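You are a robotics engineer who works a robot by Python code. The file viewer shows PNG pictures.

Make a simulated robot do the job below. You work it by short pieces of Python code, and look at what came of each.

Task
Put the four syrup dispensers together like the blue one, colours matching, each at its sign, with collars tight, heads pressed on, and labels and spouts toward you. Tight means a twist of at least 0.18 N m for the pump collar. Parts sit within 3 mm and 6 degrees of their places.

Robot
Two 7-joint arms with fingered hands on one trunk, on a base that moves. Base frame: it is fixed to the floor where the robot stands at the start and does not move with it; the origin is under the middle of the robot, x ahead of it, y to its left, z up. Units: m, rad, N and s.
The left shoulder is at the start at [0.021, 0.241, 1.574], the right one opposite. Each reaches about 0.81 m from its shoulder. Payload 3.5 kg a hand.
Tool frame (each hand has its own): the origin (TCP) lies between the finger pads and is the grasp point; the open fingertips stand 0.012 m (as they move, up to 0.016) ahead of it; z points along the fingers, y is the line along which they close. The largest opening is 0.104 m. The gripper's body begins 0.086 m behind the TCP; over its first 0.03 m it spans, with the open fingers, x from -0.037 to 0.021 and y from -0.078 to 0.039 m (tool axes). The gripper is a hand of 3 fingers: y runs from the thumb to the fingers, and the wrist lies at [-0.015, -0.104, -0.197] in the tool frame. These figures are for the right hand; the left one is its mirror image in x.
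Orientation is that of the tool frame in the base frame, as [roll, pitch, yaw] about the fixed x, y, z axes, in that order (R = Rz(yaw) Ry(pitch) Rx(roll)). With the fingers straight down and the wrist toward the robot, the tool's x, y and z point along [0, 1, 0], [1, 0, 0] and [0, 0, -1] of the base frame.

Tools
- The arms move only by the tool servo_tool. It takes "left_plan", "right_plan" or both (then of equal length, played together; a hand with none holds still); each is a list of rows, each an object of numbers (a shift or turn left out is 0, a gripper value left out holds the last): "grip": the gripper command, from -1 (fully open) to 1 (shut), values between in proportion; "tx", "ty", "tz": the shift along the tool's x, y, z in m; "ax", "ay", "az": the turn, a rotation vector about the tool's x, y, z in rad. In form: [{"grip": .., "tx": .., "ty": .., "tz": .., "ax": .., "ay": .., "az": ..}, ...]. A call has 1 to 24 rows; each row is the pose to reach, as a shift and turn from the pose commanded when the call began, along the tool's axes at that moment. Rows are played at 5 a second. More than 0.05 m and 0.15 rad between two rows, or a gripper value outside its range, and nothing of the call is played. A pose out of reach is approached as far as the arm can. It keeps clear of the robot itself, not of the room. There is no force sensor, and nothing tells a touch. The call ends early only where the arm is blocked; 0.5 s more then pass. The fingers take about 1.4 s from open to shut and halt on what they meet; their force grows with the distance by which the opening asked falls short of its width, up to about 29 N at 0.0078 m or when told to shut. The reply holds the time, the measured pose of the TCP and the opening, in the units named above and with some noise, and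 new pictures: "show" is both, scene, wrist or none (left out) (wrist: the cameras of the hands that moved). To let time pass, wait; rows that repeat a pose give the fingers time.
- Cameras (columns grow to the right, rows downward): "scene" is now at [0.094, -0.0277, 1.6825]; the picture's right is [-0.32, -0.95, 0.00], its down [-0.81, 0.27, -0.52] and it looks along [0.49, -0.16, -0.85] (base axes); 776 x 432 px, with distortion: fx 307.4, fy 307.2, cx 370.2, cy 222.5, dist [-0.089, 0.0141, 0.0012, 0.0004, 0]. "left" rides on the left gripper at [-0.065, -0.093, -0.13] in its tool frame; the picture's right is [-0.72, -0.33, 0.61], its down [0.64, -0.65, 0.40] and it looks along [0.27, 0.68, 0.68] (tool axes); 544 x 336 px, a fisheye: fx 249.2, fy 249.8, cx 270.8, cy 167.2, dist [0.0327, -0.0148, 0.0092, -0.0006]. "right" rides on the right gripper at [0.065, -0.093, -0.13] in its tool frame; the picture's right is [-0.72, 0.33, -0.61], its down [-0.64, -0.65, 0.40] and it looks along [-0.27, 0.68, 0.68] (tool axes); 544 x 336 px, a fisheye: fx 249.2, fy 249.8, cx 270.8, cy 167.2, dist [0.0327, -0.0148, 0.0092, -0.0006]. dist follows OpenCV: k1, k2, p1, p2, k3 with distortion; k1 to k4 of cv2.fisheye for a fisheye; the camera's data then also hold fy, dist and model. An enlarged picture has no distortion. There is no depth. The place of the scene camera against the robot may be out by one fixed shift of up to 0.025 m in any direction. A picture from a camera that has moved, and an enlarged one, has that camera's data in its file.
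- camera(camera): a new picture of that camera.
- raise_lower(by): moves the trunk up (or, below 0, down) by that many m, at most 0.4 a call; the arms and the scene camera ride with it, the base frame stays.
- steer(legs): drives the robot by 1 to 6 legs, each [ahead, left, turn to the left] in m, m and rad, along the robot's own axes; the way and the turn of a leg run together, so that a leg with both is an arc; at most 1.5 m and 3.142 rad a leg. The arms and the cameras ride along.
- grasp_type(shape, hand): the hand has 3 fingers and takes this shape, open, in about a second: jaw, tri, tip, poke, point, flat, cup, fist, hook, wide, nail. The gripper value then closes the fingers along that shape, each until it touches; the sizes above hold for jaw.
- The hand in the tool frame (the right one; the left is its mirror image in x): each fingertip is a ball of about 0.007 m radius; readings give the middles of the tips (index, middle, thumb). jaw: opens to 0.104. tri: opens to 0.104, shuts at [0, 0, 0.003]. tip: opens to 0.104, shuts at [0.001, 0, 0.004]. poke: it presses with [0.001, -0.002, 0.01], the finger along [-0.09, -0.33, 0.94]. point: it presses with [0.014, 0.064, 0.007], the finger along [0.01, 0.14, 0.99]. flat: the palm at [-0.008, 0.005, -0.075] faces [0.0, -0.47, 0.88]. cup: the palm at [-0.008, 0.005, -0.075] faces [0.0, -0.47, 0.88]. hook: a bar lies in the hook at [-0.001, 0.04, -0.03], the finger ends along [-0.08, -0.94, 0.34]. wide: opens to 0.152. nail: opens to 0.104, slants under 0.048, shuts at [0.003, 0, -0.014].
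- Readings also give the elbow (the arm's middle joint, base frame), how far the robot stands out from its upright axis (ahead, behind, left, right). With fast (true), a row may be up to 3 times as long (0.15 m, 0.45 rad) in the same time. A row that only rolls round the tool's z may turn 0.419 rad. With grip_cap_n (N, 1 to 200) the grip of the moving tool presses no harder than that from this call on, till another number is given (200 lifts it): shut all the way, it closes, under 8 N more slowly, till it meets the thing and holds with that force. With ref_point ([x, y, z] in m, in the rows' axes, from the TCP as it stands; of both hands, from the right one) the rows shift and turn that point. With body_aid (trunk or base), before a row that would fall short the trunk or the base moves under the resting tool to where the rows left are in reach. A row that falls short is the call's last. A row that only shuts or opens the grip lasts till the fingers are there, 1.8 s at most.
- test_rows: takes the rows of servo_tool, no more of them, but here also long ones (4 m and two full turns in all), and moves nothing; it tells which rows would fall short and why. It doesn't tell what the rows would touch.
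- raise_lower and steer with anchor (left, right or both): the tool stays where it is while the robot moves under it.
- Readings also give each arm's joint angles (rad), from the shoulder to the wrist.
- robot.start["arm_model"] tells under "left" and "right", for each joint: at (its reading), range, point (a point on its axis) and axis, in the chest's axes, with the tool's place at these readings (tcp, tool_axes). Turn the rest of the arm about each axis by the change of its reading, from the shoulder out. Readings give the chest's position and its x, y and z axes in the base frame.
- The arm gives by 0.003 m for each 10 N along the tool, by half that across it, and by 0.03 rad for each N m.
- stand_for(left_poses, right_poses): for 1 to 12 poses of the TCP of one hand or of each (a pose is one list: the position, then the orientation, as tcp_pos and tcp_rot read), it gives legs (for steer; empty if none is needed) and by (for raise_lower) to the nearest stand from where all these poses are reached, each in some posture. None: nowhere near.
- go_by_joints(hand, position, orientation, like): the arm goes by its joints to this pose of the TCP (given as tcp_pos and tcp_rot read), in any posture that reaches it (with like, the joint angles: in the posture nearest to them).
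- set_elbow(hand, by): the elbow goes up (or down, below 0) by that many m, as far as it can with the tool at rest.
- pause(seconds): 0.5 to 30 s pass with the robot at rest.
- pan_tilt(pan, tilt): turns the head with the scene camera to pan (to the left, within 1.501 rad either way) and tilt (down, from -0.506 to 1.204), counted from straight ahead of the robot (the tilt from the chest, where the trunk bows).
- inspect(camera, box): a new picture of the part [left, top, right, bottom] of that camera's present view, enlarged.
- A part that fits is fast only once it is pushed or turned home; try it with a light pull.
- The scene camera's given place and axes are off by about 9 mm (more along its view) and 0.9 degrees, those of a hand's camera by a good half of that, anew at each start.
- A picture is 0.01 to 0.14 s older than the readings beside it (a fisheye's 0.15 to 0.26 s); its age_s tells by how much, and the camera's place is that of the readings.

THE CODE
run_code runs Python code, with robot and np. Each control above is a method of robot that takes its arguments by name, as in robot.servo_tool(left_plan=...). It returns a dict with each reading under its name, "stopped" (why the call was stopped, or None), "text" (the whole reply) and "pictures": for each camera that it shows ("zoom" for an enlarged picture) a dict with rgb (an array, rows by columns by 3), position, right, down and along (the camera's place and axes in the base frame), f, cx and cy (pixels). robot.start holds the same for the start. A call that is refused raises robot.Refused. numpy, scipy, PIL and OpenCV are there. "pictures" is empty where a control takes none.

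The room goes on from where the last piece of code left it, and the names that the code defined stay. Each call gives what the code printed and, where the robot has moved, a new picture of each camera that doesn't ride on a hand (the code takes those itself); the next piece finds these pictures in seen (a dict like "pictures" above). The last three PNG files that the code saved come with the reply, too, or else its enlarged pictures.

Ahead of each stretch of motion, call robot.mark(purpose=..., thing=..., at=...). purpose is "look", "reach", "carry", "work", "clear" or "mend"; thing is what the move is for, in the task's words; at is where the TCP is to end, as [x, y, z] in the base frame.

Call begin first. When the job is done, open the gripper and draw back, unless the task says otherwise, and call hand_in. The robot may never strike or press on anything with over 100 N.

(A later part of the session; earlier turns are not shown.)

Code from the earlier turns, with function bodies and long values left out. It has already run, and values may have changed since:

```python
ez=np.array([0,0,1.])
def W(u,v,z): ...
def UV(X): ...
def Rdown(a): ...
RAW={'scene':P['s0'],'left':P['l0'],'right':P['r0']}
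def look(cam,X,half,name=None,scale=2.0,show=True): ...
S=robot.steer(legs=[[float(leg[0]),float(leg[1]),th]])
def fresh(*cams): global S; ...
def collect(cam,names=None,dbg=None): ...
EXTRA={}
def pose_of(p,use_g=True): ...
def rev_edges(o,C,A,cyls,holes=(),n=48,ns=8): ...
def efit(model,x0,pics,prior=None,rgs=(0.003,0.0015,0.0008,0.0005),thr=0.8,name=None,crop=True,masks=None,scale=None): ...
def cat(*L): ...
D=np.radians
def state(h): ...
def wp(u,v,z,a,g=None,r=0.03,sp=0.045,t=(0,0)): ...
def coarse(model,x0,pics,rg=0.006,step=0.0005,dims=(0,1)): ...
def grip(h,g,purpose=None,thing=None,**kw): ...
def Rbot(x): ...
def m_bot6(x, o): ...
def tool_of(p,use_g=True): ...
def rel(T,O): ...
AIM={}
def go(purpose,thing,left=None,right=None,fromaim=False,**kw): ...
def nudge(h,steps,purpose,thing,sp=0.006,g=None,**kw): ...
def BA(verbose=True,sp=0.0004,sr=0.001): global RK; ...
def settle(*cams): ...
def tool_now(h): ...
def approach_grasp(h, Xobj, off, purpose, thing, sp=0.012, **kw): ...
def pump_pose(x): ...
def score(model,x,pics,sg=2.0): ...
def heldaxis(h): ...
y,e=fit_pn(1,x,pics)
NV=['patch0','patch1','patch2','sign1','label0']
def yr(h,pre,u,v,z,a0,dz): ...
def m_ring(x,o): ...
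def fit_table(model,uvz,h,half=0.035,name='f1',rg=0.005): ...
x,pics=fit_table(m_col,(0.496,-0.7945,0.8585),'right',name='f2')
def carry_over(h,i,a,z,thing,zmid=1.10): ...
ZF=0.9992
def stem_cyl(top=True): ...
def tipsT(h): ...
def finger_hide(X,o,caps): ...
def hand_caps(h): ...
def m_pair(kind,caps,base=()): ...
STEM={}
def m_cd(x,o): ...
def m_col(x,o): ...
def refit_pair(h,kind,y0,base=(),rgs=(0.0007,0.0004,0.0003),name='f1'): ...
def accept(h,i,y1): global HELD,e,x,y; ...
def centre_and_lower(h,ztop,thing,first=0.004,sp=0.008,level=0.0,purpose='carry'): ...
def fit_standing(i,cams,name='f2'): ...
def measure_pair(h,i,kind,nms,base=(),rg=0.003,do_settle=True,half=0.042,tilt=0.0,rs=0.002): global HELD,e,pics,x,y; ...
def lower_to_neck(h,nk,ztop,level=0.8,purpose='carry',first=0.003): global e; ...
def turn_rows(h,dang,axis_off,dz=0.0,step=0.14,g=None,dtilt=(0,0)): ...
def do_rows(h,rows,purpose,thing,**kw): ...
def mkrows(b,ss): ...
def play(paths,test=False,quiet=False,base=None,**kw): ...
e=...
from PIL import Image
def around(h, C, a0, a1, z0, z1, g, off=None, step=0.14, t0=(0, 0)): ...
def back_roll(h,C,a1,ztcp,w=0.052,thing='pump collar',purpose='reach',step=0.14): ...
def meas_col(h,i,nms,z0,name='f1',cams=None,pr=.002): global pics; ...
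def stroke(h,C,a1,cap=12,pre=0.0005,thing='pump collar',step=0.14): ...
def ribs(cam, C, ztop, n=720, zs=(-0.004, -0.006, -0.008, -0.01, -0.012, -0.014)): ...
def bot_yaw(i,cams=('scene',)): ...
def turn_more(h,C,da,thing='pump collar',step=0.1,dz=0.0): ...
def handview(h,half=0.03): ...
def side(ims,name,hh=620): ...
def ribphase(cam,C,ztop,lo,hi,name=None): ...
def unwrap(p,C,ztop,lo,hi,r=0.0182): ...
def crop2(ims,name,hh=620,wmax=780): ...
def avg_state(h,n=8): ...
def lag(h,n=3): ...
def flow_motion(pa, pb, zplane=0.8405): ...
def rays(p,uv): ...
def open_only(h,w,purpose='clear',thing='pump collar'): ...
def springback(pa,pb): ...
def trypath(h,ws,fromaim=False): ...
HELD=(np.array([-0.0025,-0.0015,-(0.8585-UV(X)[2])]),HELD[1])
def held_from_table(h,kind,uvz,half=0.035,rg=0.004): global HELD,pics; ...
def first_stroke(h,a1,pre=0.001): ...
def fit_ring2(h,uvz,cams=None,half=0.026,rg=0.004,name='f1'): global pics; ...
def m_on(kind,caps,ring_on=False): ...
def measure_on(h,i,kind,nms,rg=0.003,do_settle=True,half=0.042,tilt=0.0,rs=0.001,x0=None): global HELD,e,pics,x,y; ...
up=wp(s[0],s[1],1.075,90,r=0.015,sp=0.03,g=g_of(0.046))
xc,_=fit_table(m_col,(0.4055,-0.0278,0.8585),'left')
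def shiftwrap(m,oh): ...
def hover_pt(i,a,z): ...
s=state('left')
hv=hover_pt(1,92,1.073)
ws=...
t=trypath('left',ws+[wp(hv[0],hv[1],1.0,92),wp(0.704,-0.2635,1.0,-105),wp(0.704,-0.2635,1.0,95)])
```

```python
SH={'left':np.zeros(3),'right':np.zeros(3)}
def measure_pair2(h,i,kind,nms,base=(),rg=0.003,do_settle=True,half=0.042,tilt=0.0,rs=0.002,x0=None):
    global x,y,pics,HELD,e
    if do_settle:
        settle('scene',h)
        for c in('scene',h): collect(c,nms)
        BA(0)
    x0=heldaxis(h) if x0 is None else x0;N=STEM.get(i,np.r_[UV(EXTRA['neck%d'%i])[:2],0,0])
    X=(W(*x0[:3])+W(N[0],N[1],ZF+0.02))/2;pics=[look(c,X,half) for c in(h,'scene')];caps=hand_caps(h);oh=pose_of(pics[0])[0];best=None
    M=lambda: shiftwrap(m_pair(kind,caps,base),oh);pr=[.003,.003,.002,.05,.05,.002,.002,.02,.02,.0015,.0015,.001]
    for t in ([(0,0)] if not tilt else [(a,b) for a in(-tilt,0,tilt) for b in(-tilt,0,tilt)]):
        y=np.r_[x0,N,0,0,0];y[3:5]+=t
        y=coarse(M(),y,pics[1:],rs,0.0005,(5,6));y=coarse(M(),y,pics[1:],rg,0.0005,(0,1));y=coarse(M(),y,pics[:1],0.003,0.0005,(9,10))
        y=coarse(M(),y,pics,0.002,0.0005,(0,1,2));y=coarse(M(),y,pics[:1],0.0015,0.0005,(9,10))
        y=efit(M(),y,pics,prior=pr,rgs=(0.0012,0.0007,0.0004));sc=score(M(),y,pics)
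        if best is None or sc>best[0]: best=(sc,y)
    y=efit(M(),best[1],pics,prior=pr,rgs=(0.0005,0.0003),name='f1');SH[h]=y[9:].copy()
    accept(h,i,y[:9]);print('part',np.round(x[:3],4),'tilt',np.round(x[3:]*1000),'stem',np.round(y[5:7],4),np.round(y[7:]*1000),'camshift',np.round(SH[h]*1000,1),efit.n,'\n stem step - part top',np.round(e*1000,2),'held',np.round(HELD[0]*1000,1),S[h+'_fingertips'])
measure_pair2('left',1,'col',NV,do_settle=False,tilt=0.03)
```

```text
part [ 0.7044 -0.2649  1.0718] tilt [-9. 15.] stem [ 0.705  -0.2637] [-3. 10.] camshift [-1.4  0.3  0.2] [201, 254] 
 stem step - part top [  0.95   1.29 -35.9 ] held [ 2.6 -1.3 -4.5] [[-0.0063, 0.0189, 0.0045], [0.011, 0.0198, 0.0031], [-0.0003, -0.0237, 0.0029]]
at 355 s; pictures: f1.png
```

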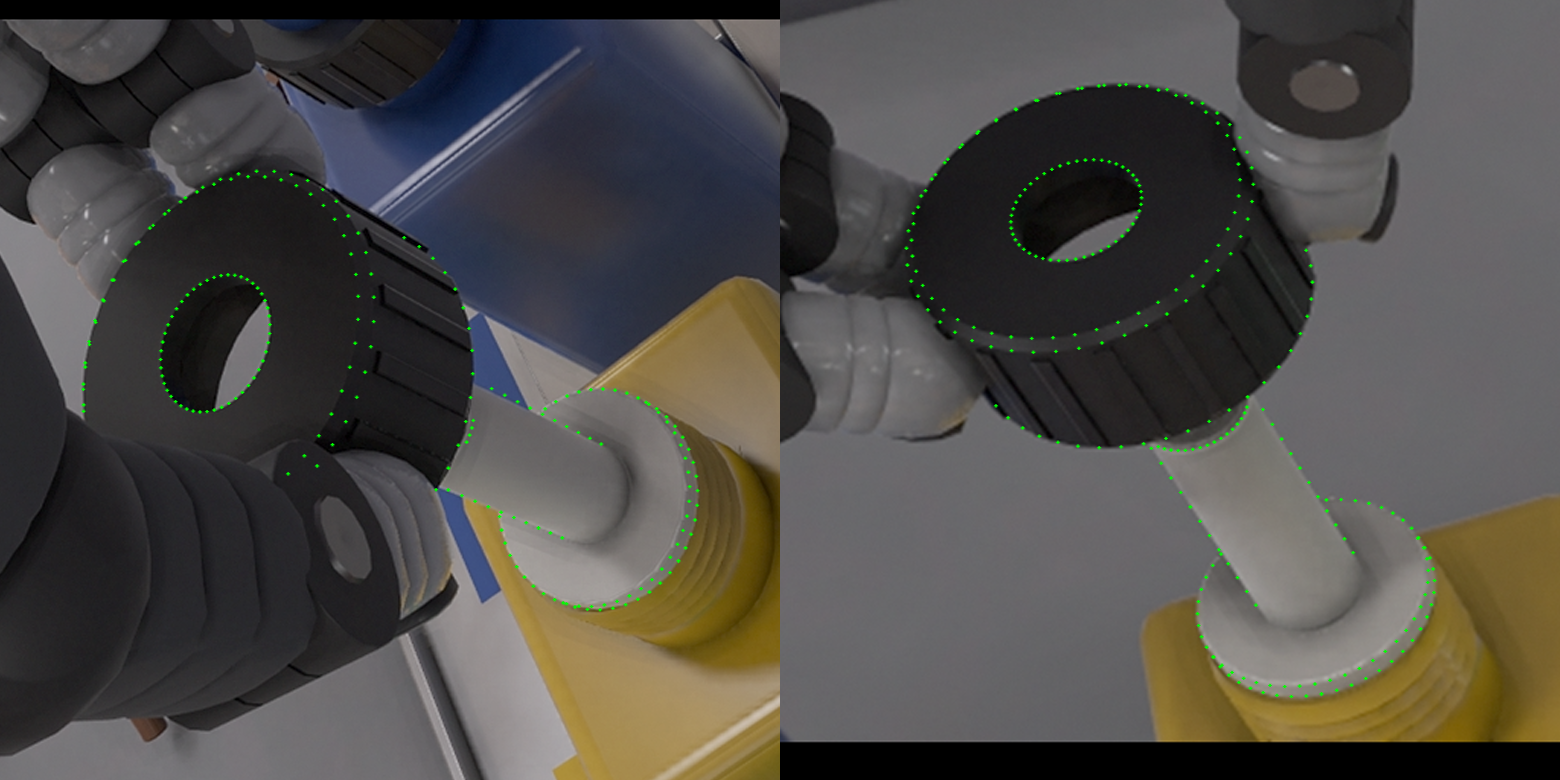

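```python
centre_and_lower('left',1.0425,'pump collar',level=1.0)
measure_pair2('left',1,'col',NV)
nk=fit_standing(1,('scene',))
```

```text
left uvz [ 0.7082 -0.2609  1.0371] yaw 91.8 tilt [ 10.1 -16.7] open 0.0283 q [1.258, 0.054, -1.646, 0.962, 0.977, -1.855, 2.562]
t 356.2 stopped None chest [ 0.2105 -0.3907  1.4146]
  reached-aim [-0.4 -0.4 -1.7 -4.3  1.2 -1.6]
('scene', 'g98') [-0.   0.   0.   0.2  0.  -0.1] rms 0.21 n 20
part [ 0.7064 -0.2621  1.0413] tilt [-3. -4.] stem [ 0.7048 -0.2636] [1. 1.] camshift [-2.3 -1.1  0.5] [146, 217] 
 stem step - part top [-1.47 -1.61 -5.45] held [ 1.5 -0.3 -4.5] [[-0.0063, 0.0189, 0.0045], [0.011, 0.0198, 0.0031], [-0.0003, -0.0237, 0.0029]]
bottle 1 neck [ 0.7045 -0.2635  0.9966] yaw 1.4 tilt [1. 6.] [134]
at 357 s; pictures: scene, f1.png, f2.png
```

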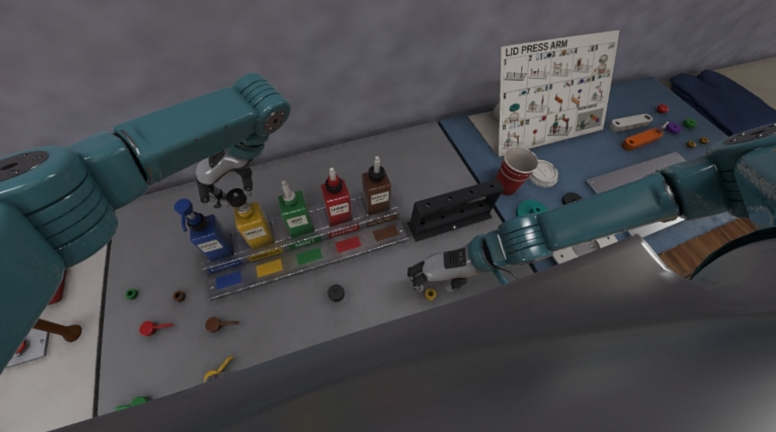

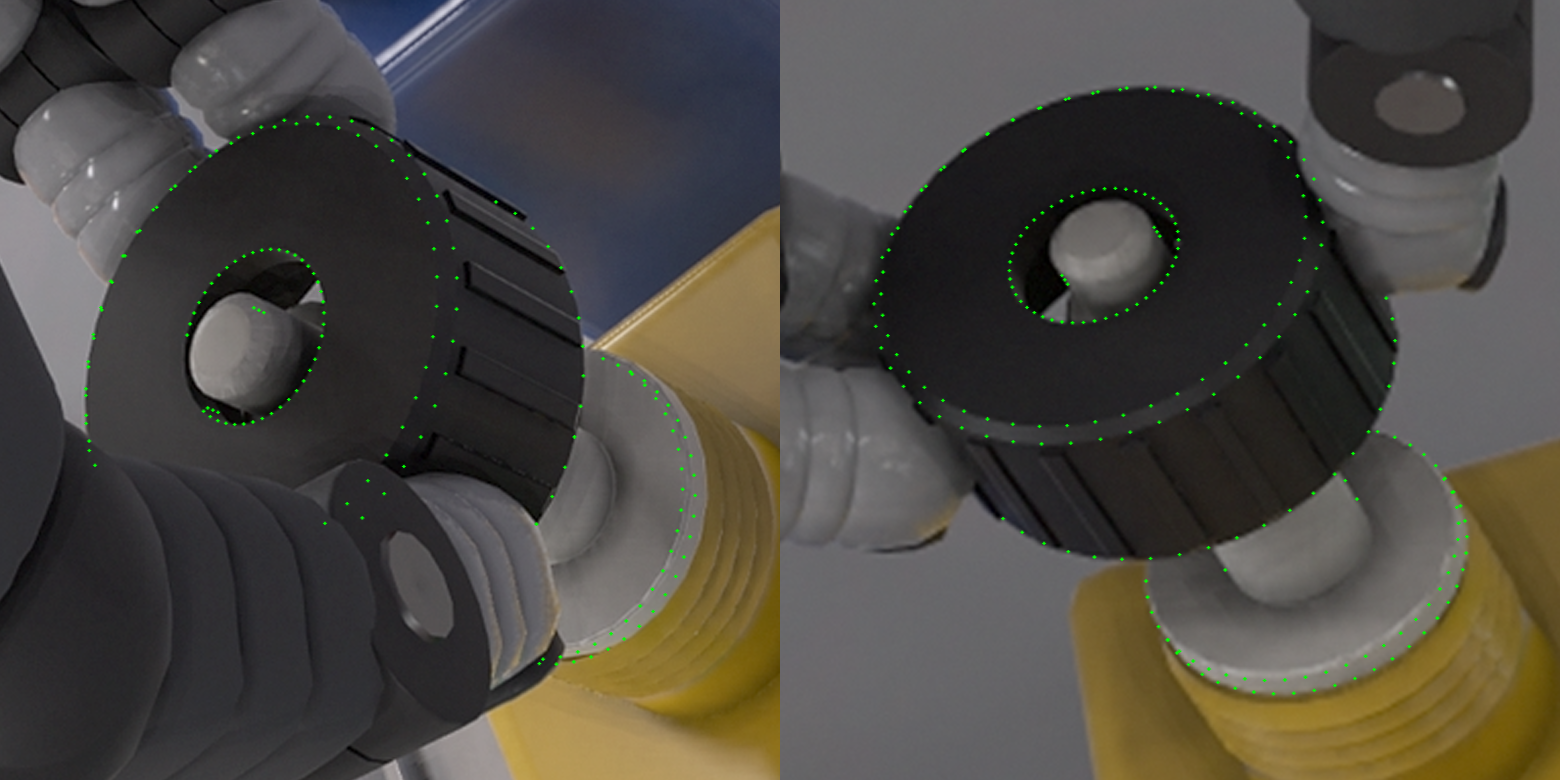

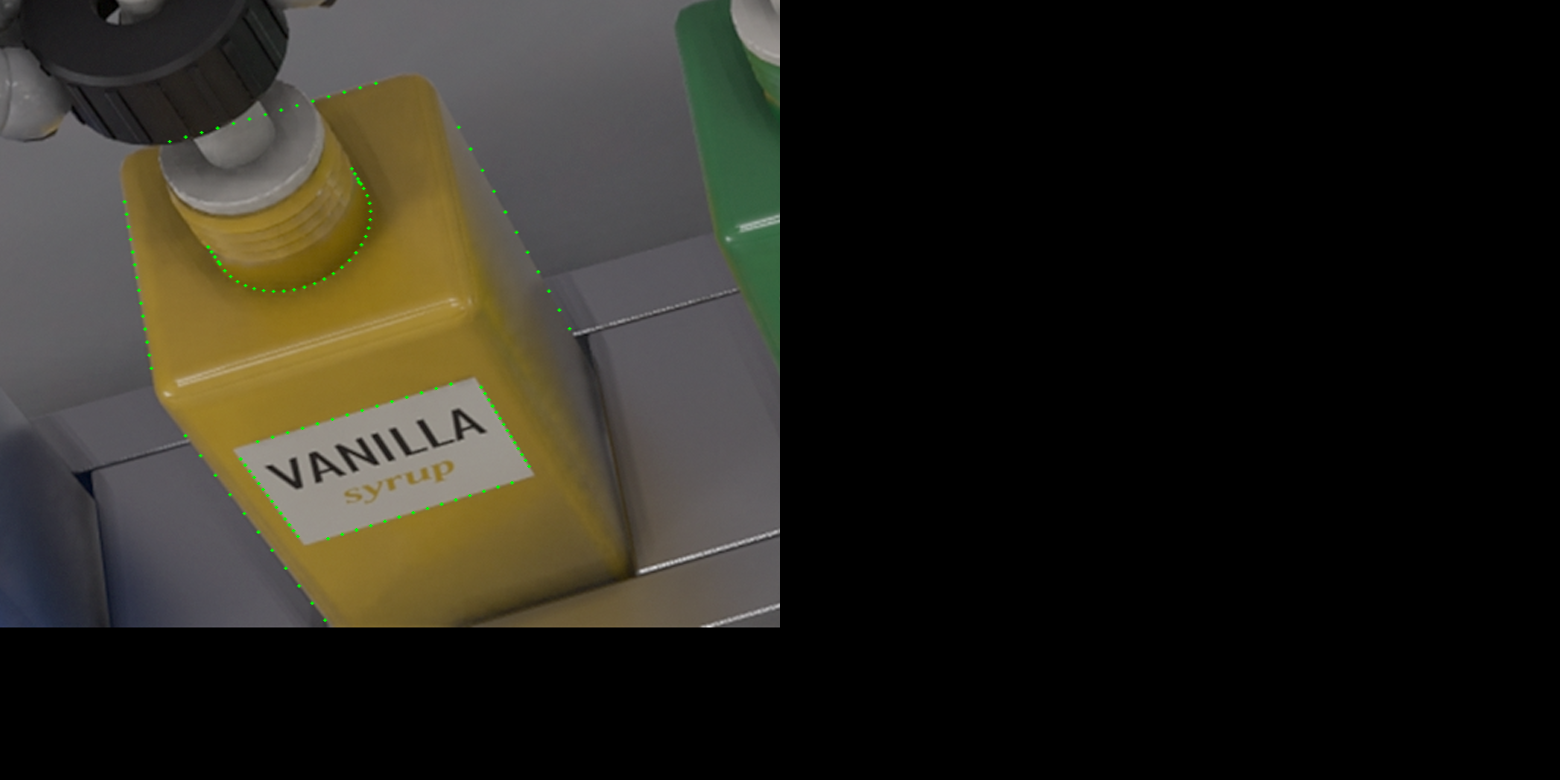

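```python
fresh('scene');collect('scene',None);BA(0)
ps=[look('scene',W(0.7041,-0.5576,1.025),0.026)]
def m_st(x,o): return rev_edges(o,W(x[0],x[1],ZF),ez,[(x[2],x[4],x[3],'t'),(0.004,0.0367,x[4],'ts'),(x[5],0,x[6],'ts')],ns=12)
xs=efit(m_st,[0.7041,-0.5576,0.0033,0.0445,0.0438,0.0061,0.0364],ps,prior=[.001,.001,.0005,.001,.001,.0003,.001],rgs=(0.0006,0.0004,0.0003),name='b');print(xs)
```

```text
('scene', 'g99') [-0.  -0.   0.1  0.2 -0.  -0.1] rms 0.25 n 44
[ 0.7041 -0.5577  0.0033  0.0445  0.0445  0.0061  0.0361]
at 357 s; pictures: b.png
```

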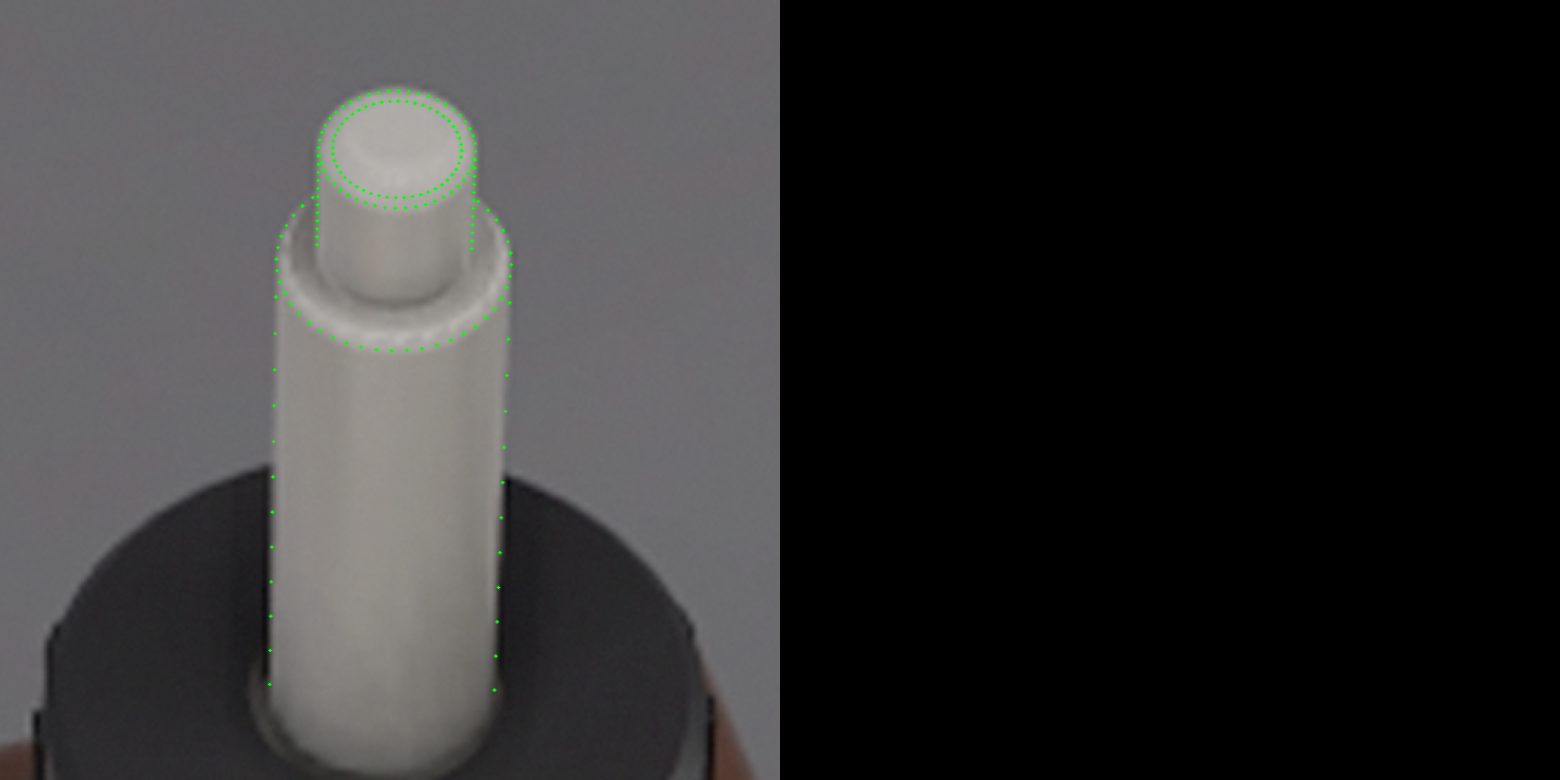

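```python
def stem_cyl(top=True): return [(0.004,0.0367,0.0447,'ts'),(0.0061,0,0.0361,'ts'),(0.0132,-0.0021,0,'tb')]
_m_pair0=globals().get('_m_pair0',m_pair)
def m_pair(kind,caps,base=()):
    m0=_m_pair0(kind,caps,base)
    def m(x,o):
        X,T,v=m0(x,o);N=W(x[5],x[6],ZF);d=X-N;r=np.hypot(d[:,0],d[:,1]);to=(o-N)[:2];to=to/np.linalg.norm(to)
        near=(abs(r-0.0132)<0.0003)&(abs(d[:,2])<0.0006)&(d[:,:2]@to>0.002)
        return X,T,v&~near
    return m
STEM[1]=np.array([0.7049,-0.2636,0,0])
settle('scene','left');collect('scene',NV);BA(0)
measure_pair2('left',1,'col',NV,do_settle=False,x0=np.array([0.7058,-0.2625,1.0418,0,0]))
```

```text
('scene', 'g100') [-0.   0.   0.   0.2  0.  -0.1] rms 0.21 n 20
part [ 0.706  -0.2621  1.0418] tilt [-5. -6.] stem [ 0.7054 -0.2635] [-2. -1.] camshift [-1.8 -1.1  0.5] [196, 229] 
 stem step - part top [-0.73 -1.36 -5.92] held [ 1.8 -0.4 -4.8] [[-0.0063, 0.0189, 0.0045], [0.011, 0.0198, 0.0031], [-0.0003, -0.0237, 0.0029]]
at 357 s; pictures: scene, f1.png
```

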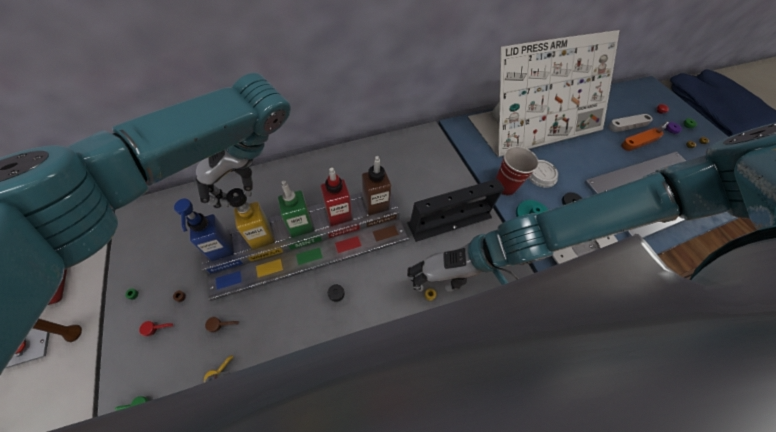

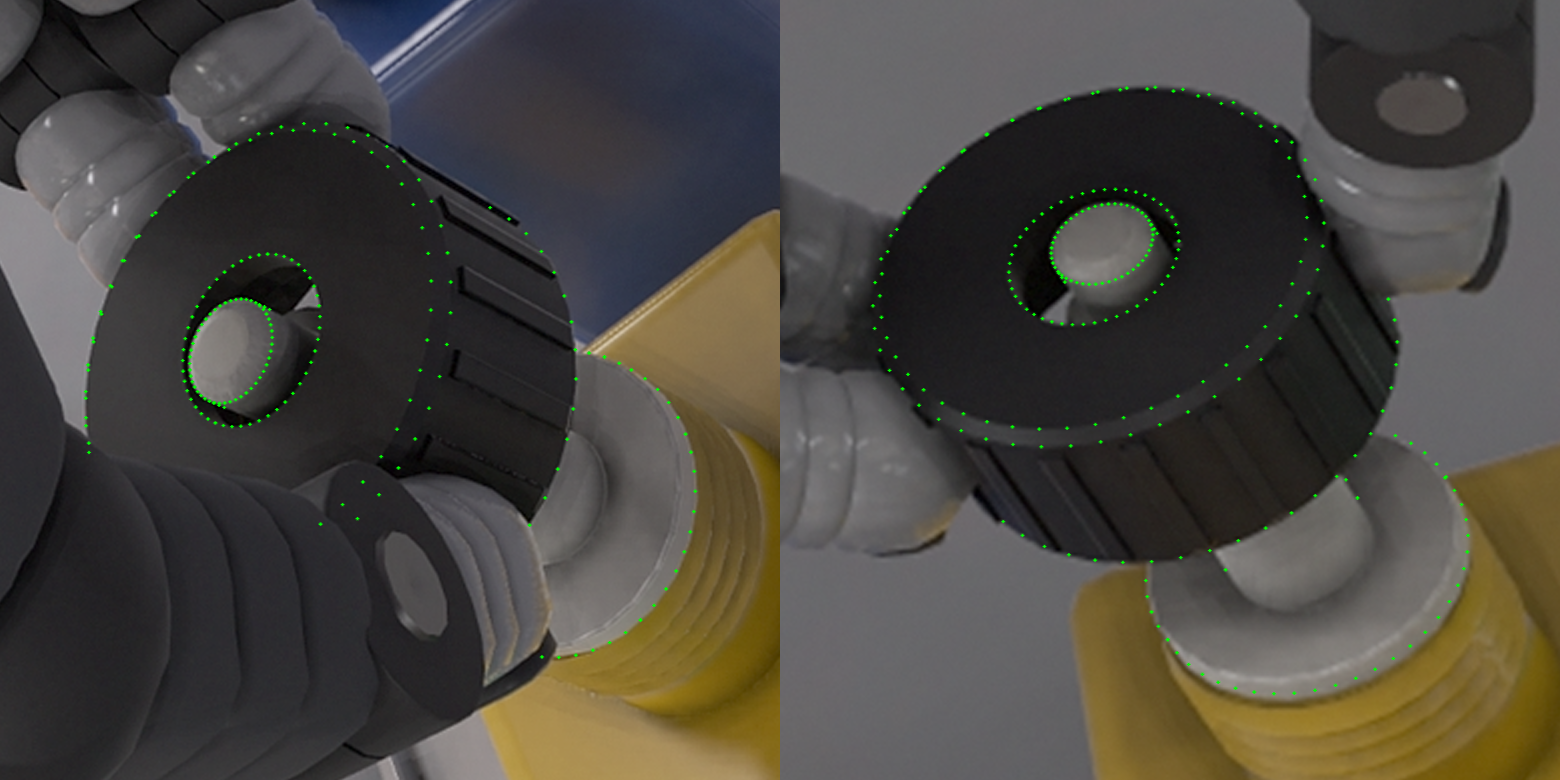

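```python
centre_and_lower('left',1.028,'pump collar',first=0.001,sp=0.005,level=0.5)
measure_pair2('left',1,'col',NV)
def fit_standing2(i,h,name='f2'):
    # neck from the scene camera and the hand camera, with the hand camera's shift as last fitted
    N=UV(EXTRA['neck%d'%i]);ps=[look(c,W(N[0],N[1],0.95),0.06) for c in ('scene',h)];oh=pose_of(ps[1])[0];sh=W(*SH[h])-W(0,0,0)
    def m(x,o):
        X,T,v=m_bot6(x,o);v&=(X[:,2]>0.885)&(X[:,2]<0.98)
        Rb=Rbot(x);E=rev_edges(o,W(*x[:3])+0.0157*Rb[:,2],Rb[:,2],[(0.0134,0,0.008,'bs')],ns=4);X,T,v=cat((X,T,v),E)
        return (X+sh if np.linalg.norm(o-oh)<1e-6 else X),T,v
    x=efit(m,[N[0],N[1],0.9578,np.pi,0,0],ps,prior=[.002,.002,.0005,.05,.02,.02],rgs=(0.002,0.001,0.0005),name=name)
    top=UV(W(*x[:3])+0.0388*Rbot(x)[:,2]);print('bottle',i,'neck',top,'yaw %.1f'%(np.degrees(x[3])-180),'tilt',np.round(x[4:]*1000),efit.n);return top
nk=fit_standing2(1,'left')
```

```text
left uvz [ 0.7075 -0.2627  1.0245] yaw 91.9 tilt [  9.1 -16.7] open 0.0283 q [1.236, 0.035, -1.651, 0.92, 0.962, -1.829, 2.555]
t 358.2 stopped None chest [ 0.2105 -0.3907  1.4146]
  reached-aim [-0.3 -0.8 -0.5 -2.2 -2.3 -4.3]
('scene', 'g101') [-0.   0.   0.   0.2  0.  -0.2] rms 0.21 n 20
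part [ 0.7049 -0.2637  1.0291] tilt [-4. -5.] stem [ 0.7046 -0.264 ] [-1.  3.] camshift [-0.5 -0.2  1.1] [193, 250] 
 stem step - part top [-0.24 -0.19  6.77] held [ 3.2 -1.3 -4.2] [[-0.0063, 0.0189, 0.0045], [0.011, 0.0198, 0.0031], [-0.0003, -0.0237, 0.0029]]
bottle 1 neck [ 0.7039 -0.2636  0.9973] yaw 1.5 tilt [2. 3.] [130, 62]
at 359 s; pictures: scene, f1.png, f2.png
```

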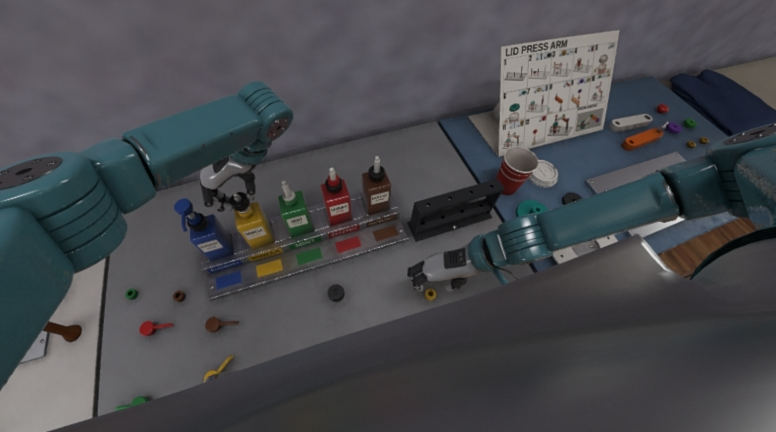

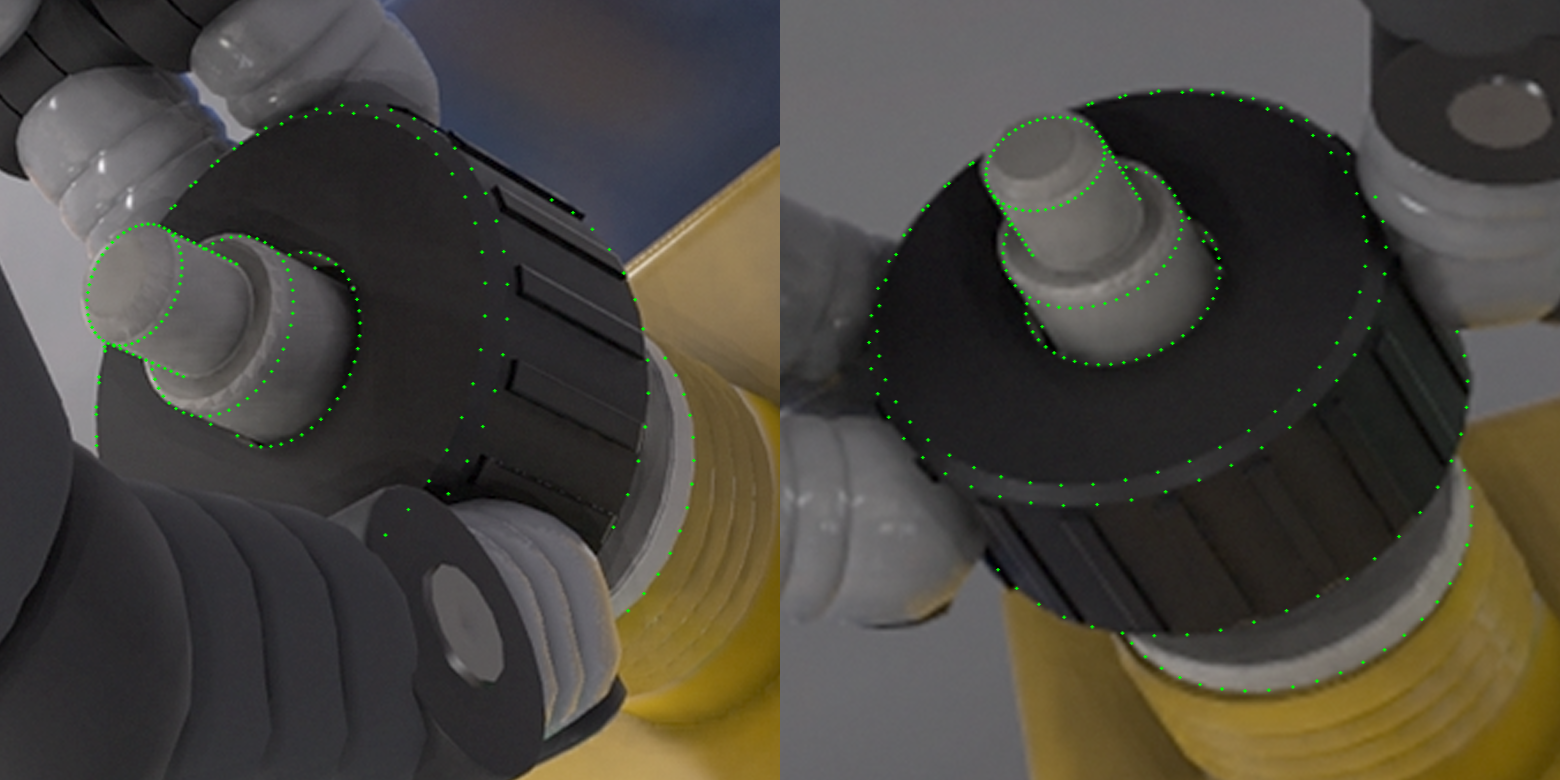

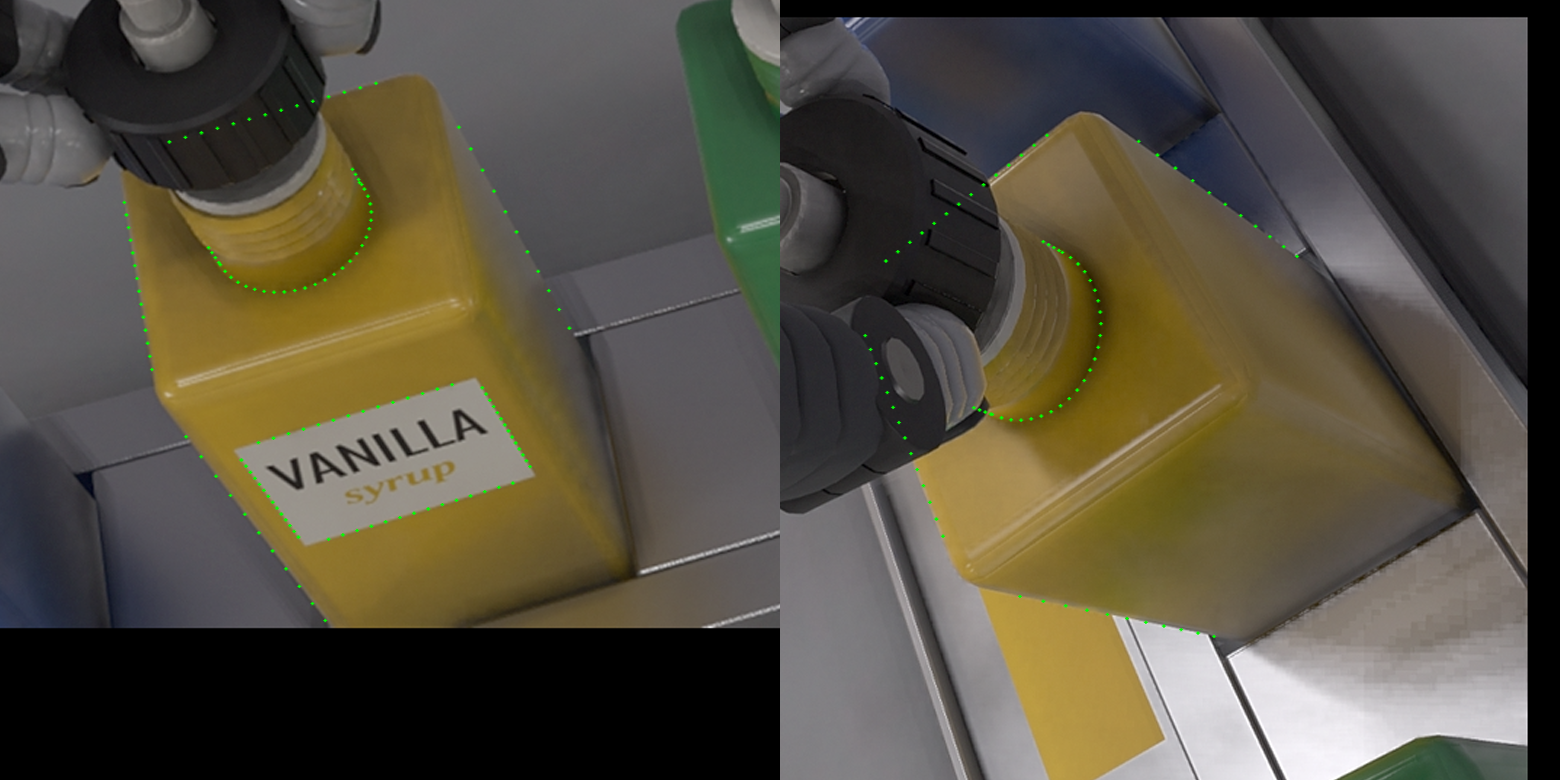

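```python
nk=np.array([0.7042,-0.2636,0.9966])
lower_to_neck('left',nk,1.0168,level=0.0)
measure_pair2('left',1,'col',NV,base=(1.0,));nk2=fit_standing2(1,'left',name=None)
```

```text
lateral [-0.8185  0.2065  0.    ]
left uvz [ 0.707  -0.2631  1.0121] yaw 91.8 tilt [  9.  -14.7] open 0.0286 q [1.211, 0.017, -1.656, 0.878, 0.948, -1.801, 2.548]
t 359.6 stopped None chest [ 0.2105 -0.3907  1.4146]
  reached-aim [-0.  -1.4 -0.6 -4.2 -2.4 -2.4]
('scene', 'g102') [-0.   0.   0.   0.2  0.  -0.2] rms 0.20 n 20
part [ 0.705  -0.264   1.0156] tilt [-2. -0.] stem [ 0.705  -0.2637] [ 1. -1.] camshift [-1.9 -0.1 -0.4] [190, 233] 
 stem step - part top [ 0.03  0.29 20.34] held [ 1.4 -1.2 -5.2] [[-0.0063, 0.0189, 0.0045], [0.011, 0.0198, 0.0031], [-0.0006, -0.0224, 0.0033]]
bottle 1 neck [ 0.7044 -0.2635  0.9966] yaw 1.4 tilt [2. 1.] [132, 64]
at 360 s; pictures: scene, f1.png
```

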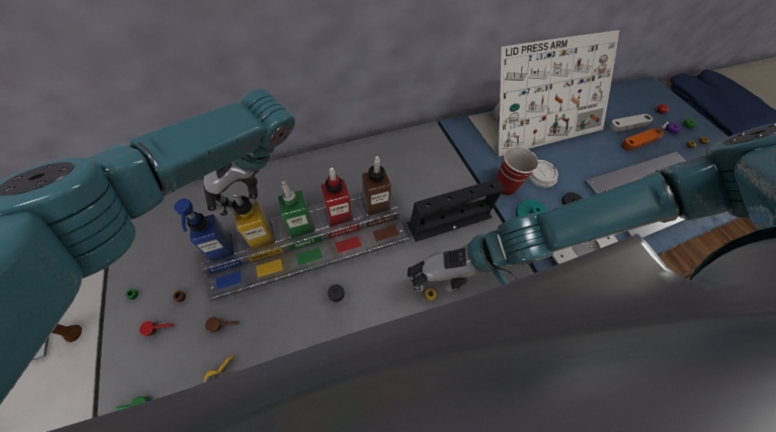

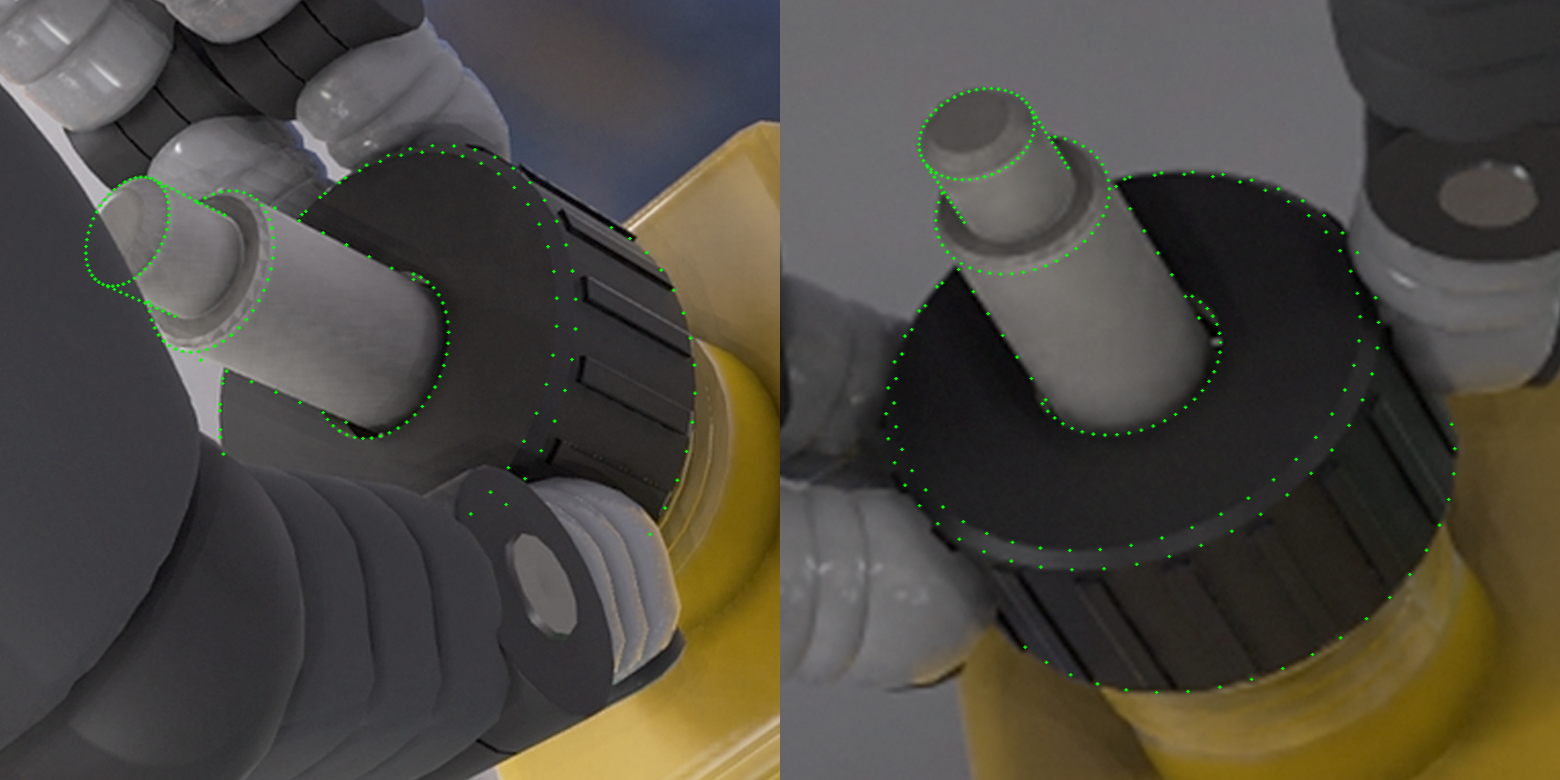

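```python
nudge('left',[[-0.0006,0.0005,0.0],[-0.0006,0.0005,1.0068-x[2]]],'carry','pump collar',sp=0.004)
measure_pair2('left',1,'col',NV,base=(1.0,))
```

```text
left uvz [ 0.7062 -0.2596  1.0035] yaw 91.8 tilt [12.7 -3.6] open 0.0284 q [1.199, 0.003, -1.66, 0.84, 0.941, -1.784, 2.531]
t 360.9 stopped None chest [ 0.2103 -0.3908  1.4146]
  reached-aim [-0.2  1.5 -0.4 -4.3  1.3  8.7]
('scene', 'g103') [-0.   0.  -0.   0.1  0.  -0.2] rms 0.23 n 20
part [ 0.7025 -0.2633  1.0104] tilt [1. 4.] stem [ 0.7044 -0.2632] [-8. 11.] camshift [ 0.1  1.2 -0.6] [122, 235] 
 stem step - part top [ 2.34  0.45 25.45] held [ 3.6 -2.1 -5.8] [[-0.0063, 0.0189, 0.0045], [0.011, 0.0198, 0.0031], [-0.0006, -0.0224, 0.0033]]
at 361 s; pictures: scene, f1.png
```

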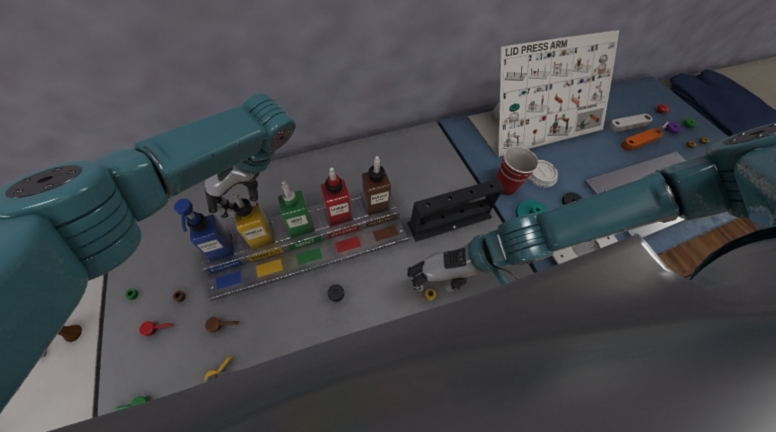

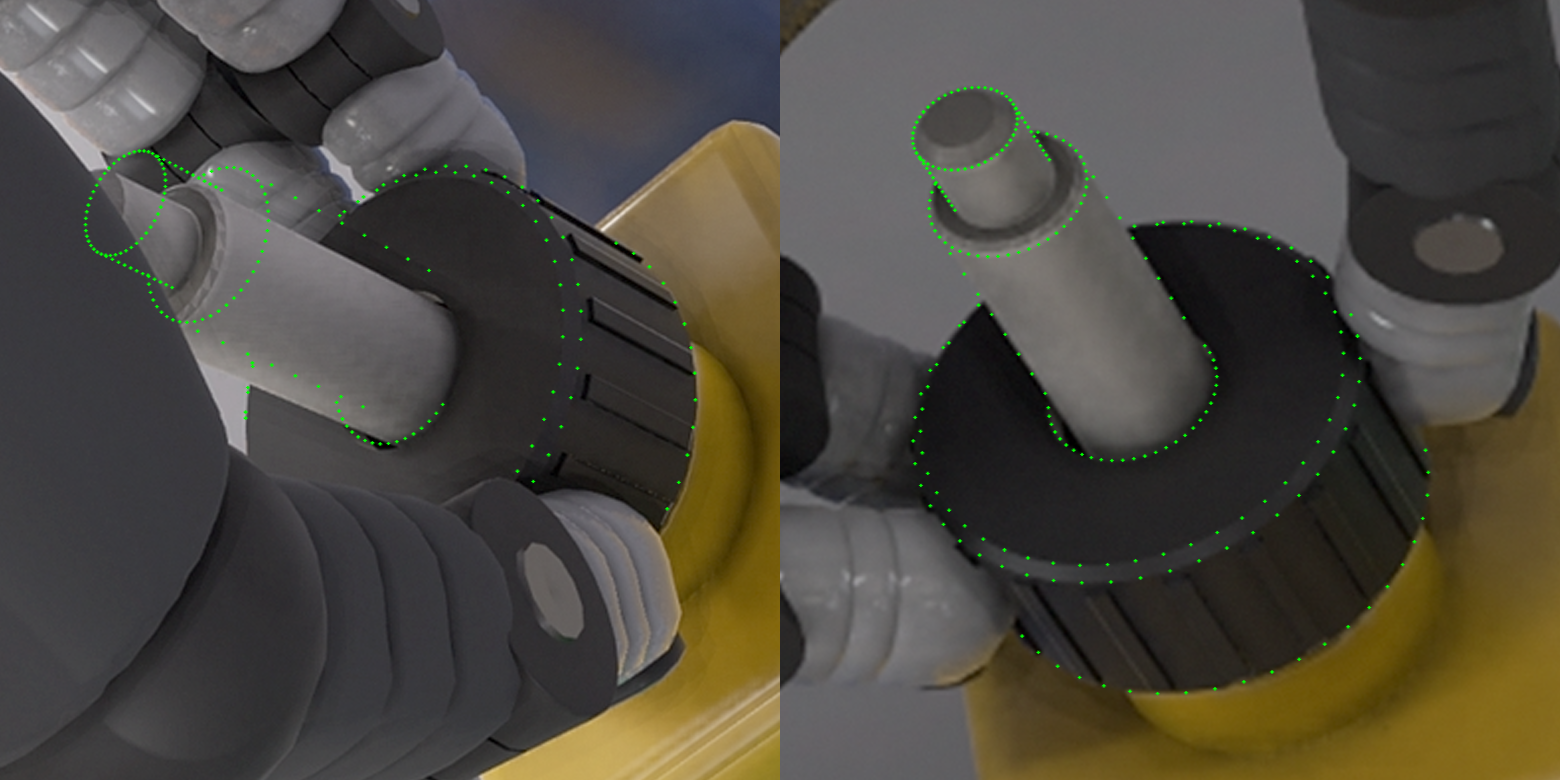

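```python
def meas_col2(h,i,nms,z0,C,do_settle=True,name='f1'):
    # collar on its neck: scene camera first, hand camera with a free shift
    global pics,x,y,HELD
    if do_settle:
        settle('scene',h)
        for c in('scene',h): collect(c,nms)
        BA(0)
    pics=[look(c,W(C[0],C[1],1.018),0.042) for c in (h,'scene')];caps=hand_caps(h);oh=pose_of(pics[0])[0]
    M=lambda: shiftwrap(m_pair('col',caps,(1.0,)),oh);pr=[.002,.002,.002,.02,.02,.002,.002,.01,.01,.002,.002,.001]
    y=np.r_[C[0],C[1],z0,0,0,C[0],C[1],0,0,0,0,0]
    y=coarse(M(),y,pics[1:],0.002,0.0005,(5,6));y[:2]=y[5:7];y=coarse(M(),y,pics[1:],0.0025,0.0005,(2,));y=coarse(M(),y,pics[:1],0.005,0.0005,(9,10))
    y=efit(M(),y,pics,prior=pr,rgs=(0.001,0.0006,0.0004),name=name);x=y[:5];SH[h]=y[9:].copy()
    print('collar',np.round(y[:3],4),'tilt',np.round(y[3:5]*1000),'stem',np.round(y[5:7],4),np.round(y[7:9]*1000),'camshift',np.round(y[9:]*1000,1),efit.n);return y
yc=meas_col2('left',1,NV,1.008,(0.7044,-0.2635),do_settle=False)
T=tool_of(pics[0]);print(rel(T,pump_pose(np.r_[x[:3]+SH['left'],x[3:]]))[0]*1000)
```

```text
collar [ 0.7047 -0.2627  1.0077] tilt [0. 1.] stem [ 0.7048 -0.263 ] [-3.  1.] camshift [-2.8  1.5  0.6] [150, 229]
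[ 4.2489  0.039  -3.5732]
at 361 s; pictures: f1.png
```

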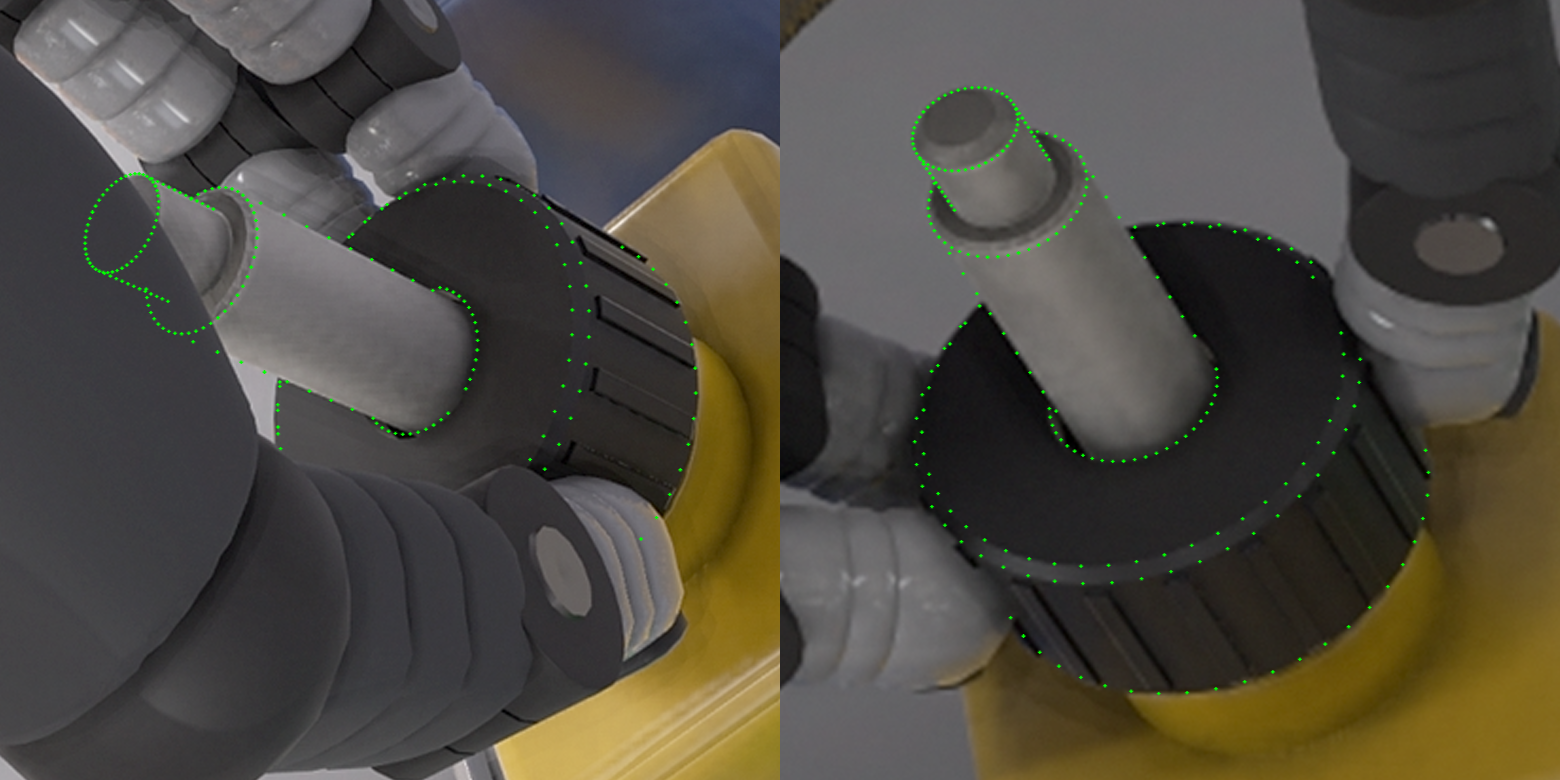

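```python
HELD=(np.array([0.0031,-0.001,-0.0044]),HELD[1])
C1=AIM['left'][:2]+UV(tool_now('left')[1]@HELD[0])[:2];print(C1)
r=first_stroke('left',-105,pre=0.002)
if r is not None:
    settle('scene','left');[collect(c,NV) for c in('scene','left')];BA(0)
    yc=meas_col2('left',1,NV,1.0067,(0.7044,-0.2635),do_settle=False);T=tool_of(pics[0]);print('held',rel(T,pump_pose(np.r_[x[:3]+SH['left'],x[3:]]))[0]*1000)
```

```text
[ 0.7033 -0.2623]
left uvz [ 0.6999 -0.263   1.0007] yaw -104.9 tilt [-0.6 15.7] open 0.0288 q [1.41, 0.293, -2.204, 0.792, -0.393, 1.011, 1.314]
t 367.6 stopped None chest [ 0.2096 -0.3907  1.4164]
  reached-aim [-0.2 -0.5  0.4  1.8  6.7  0.5]
[[-0.0057, 0.0186, 0.0028], [0.0098, 0.0199, 0.0026], [0.0, -0.0237, 0.0032]]
('left', 'g104') [-0.5  0.2 -0.3  0.8  0.9  0.2] rms 0.44 n 8
('scene', 'g104') [-0. -0.  0.  0. -0.  0.] rms 0.18 n 20
collar [ 0.7033 -0.2628  1.0066] tilt [-3. -3.] stem [ 0.7041 -0.2631] [-4. -4.] camshift [0.2 0.1 0.6] [129, 219]
held [ 3.9344 -1.0599 -5.5061]
at 368 s; pictures: scene, f1.png
```

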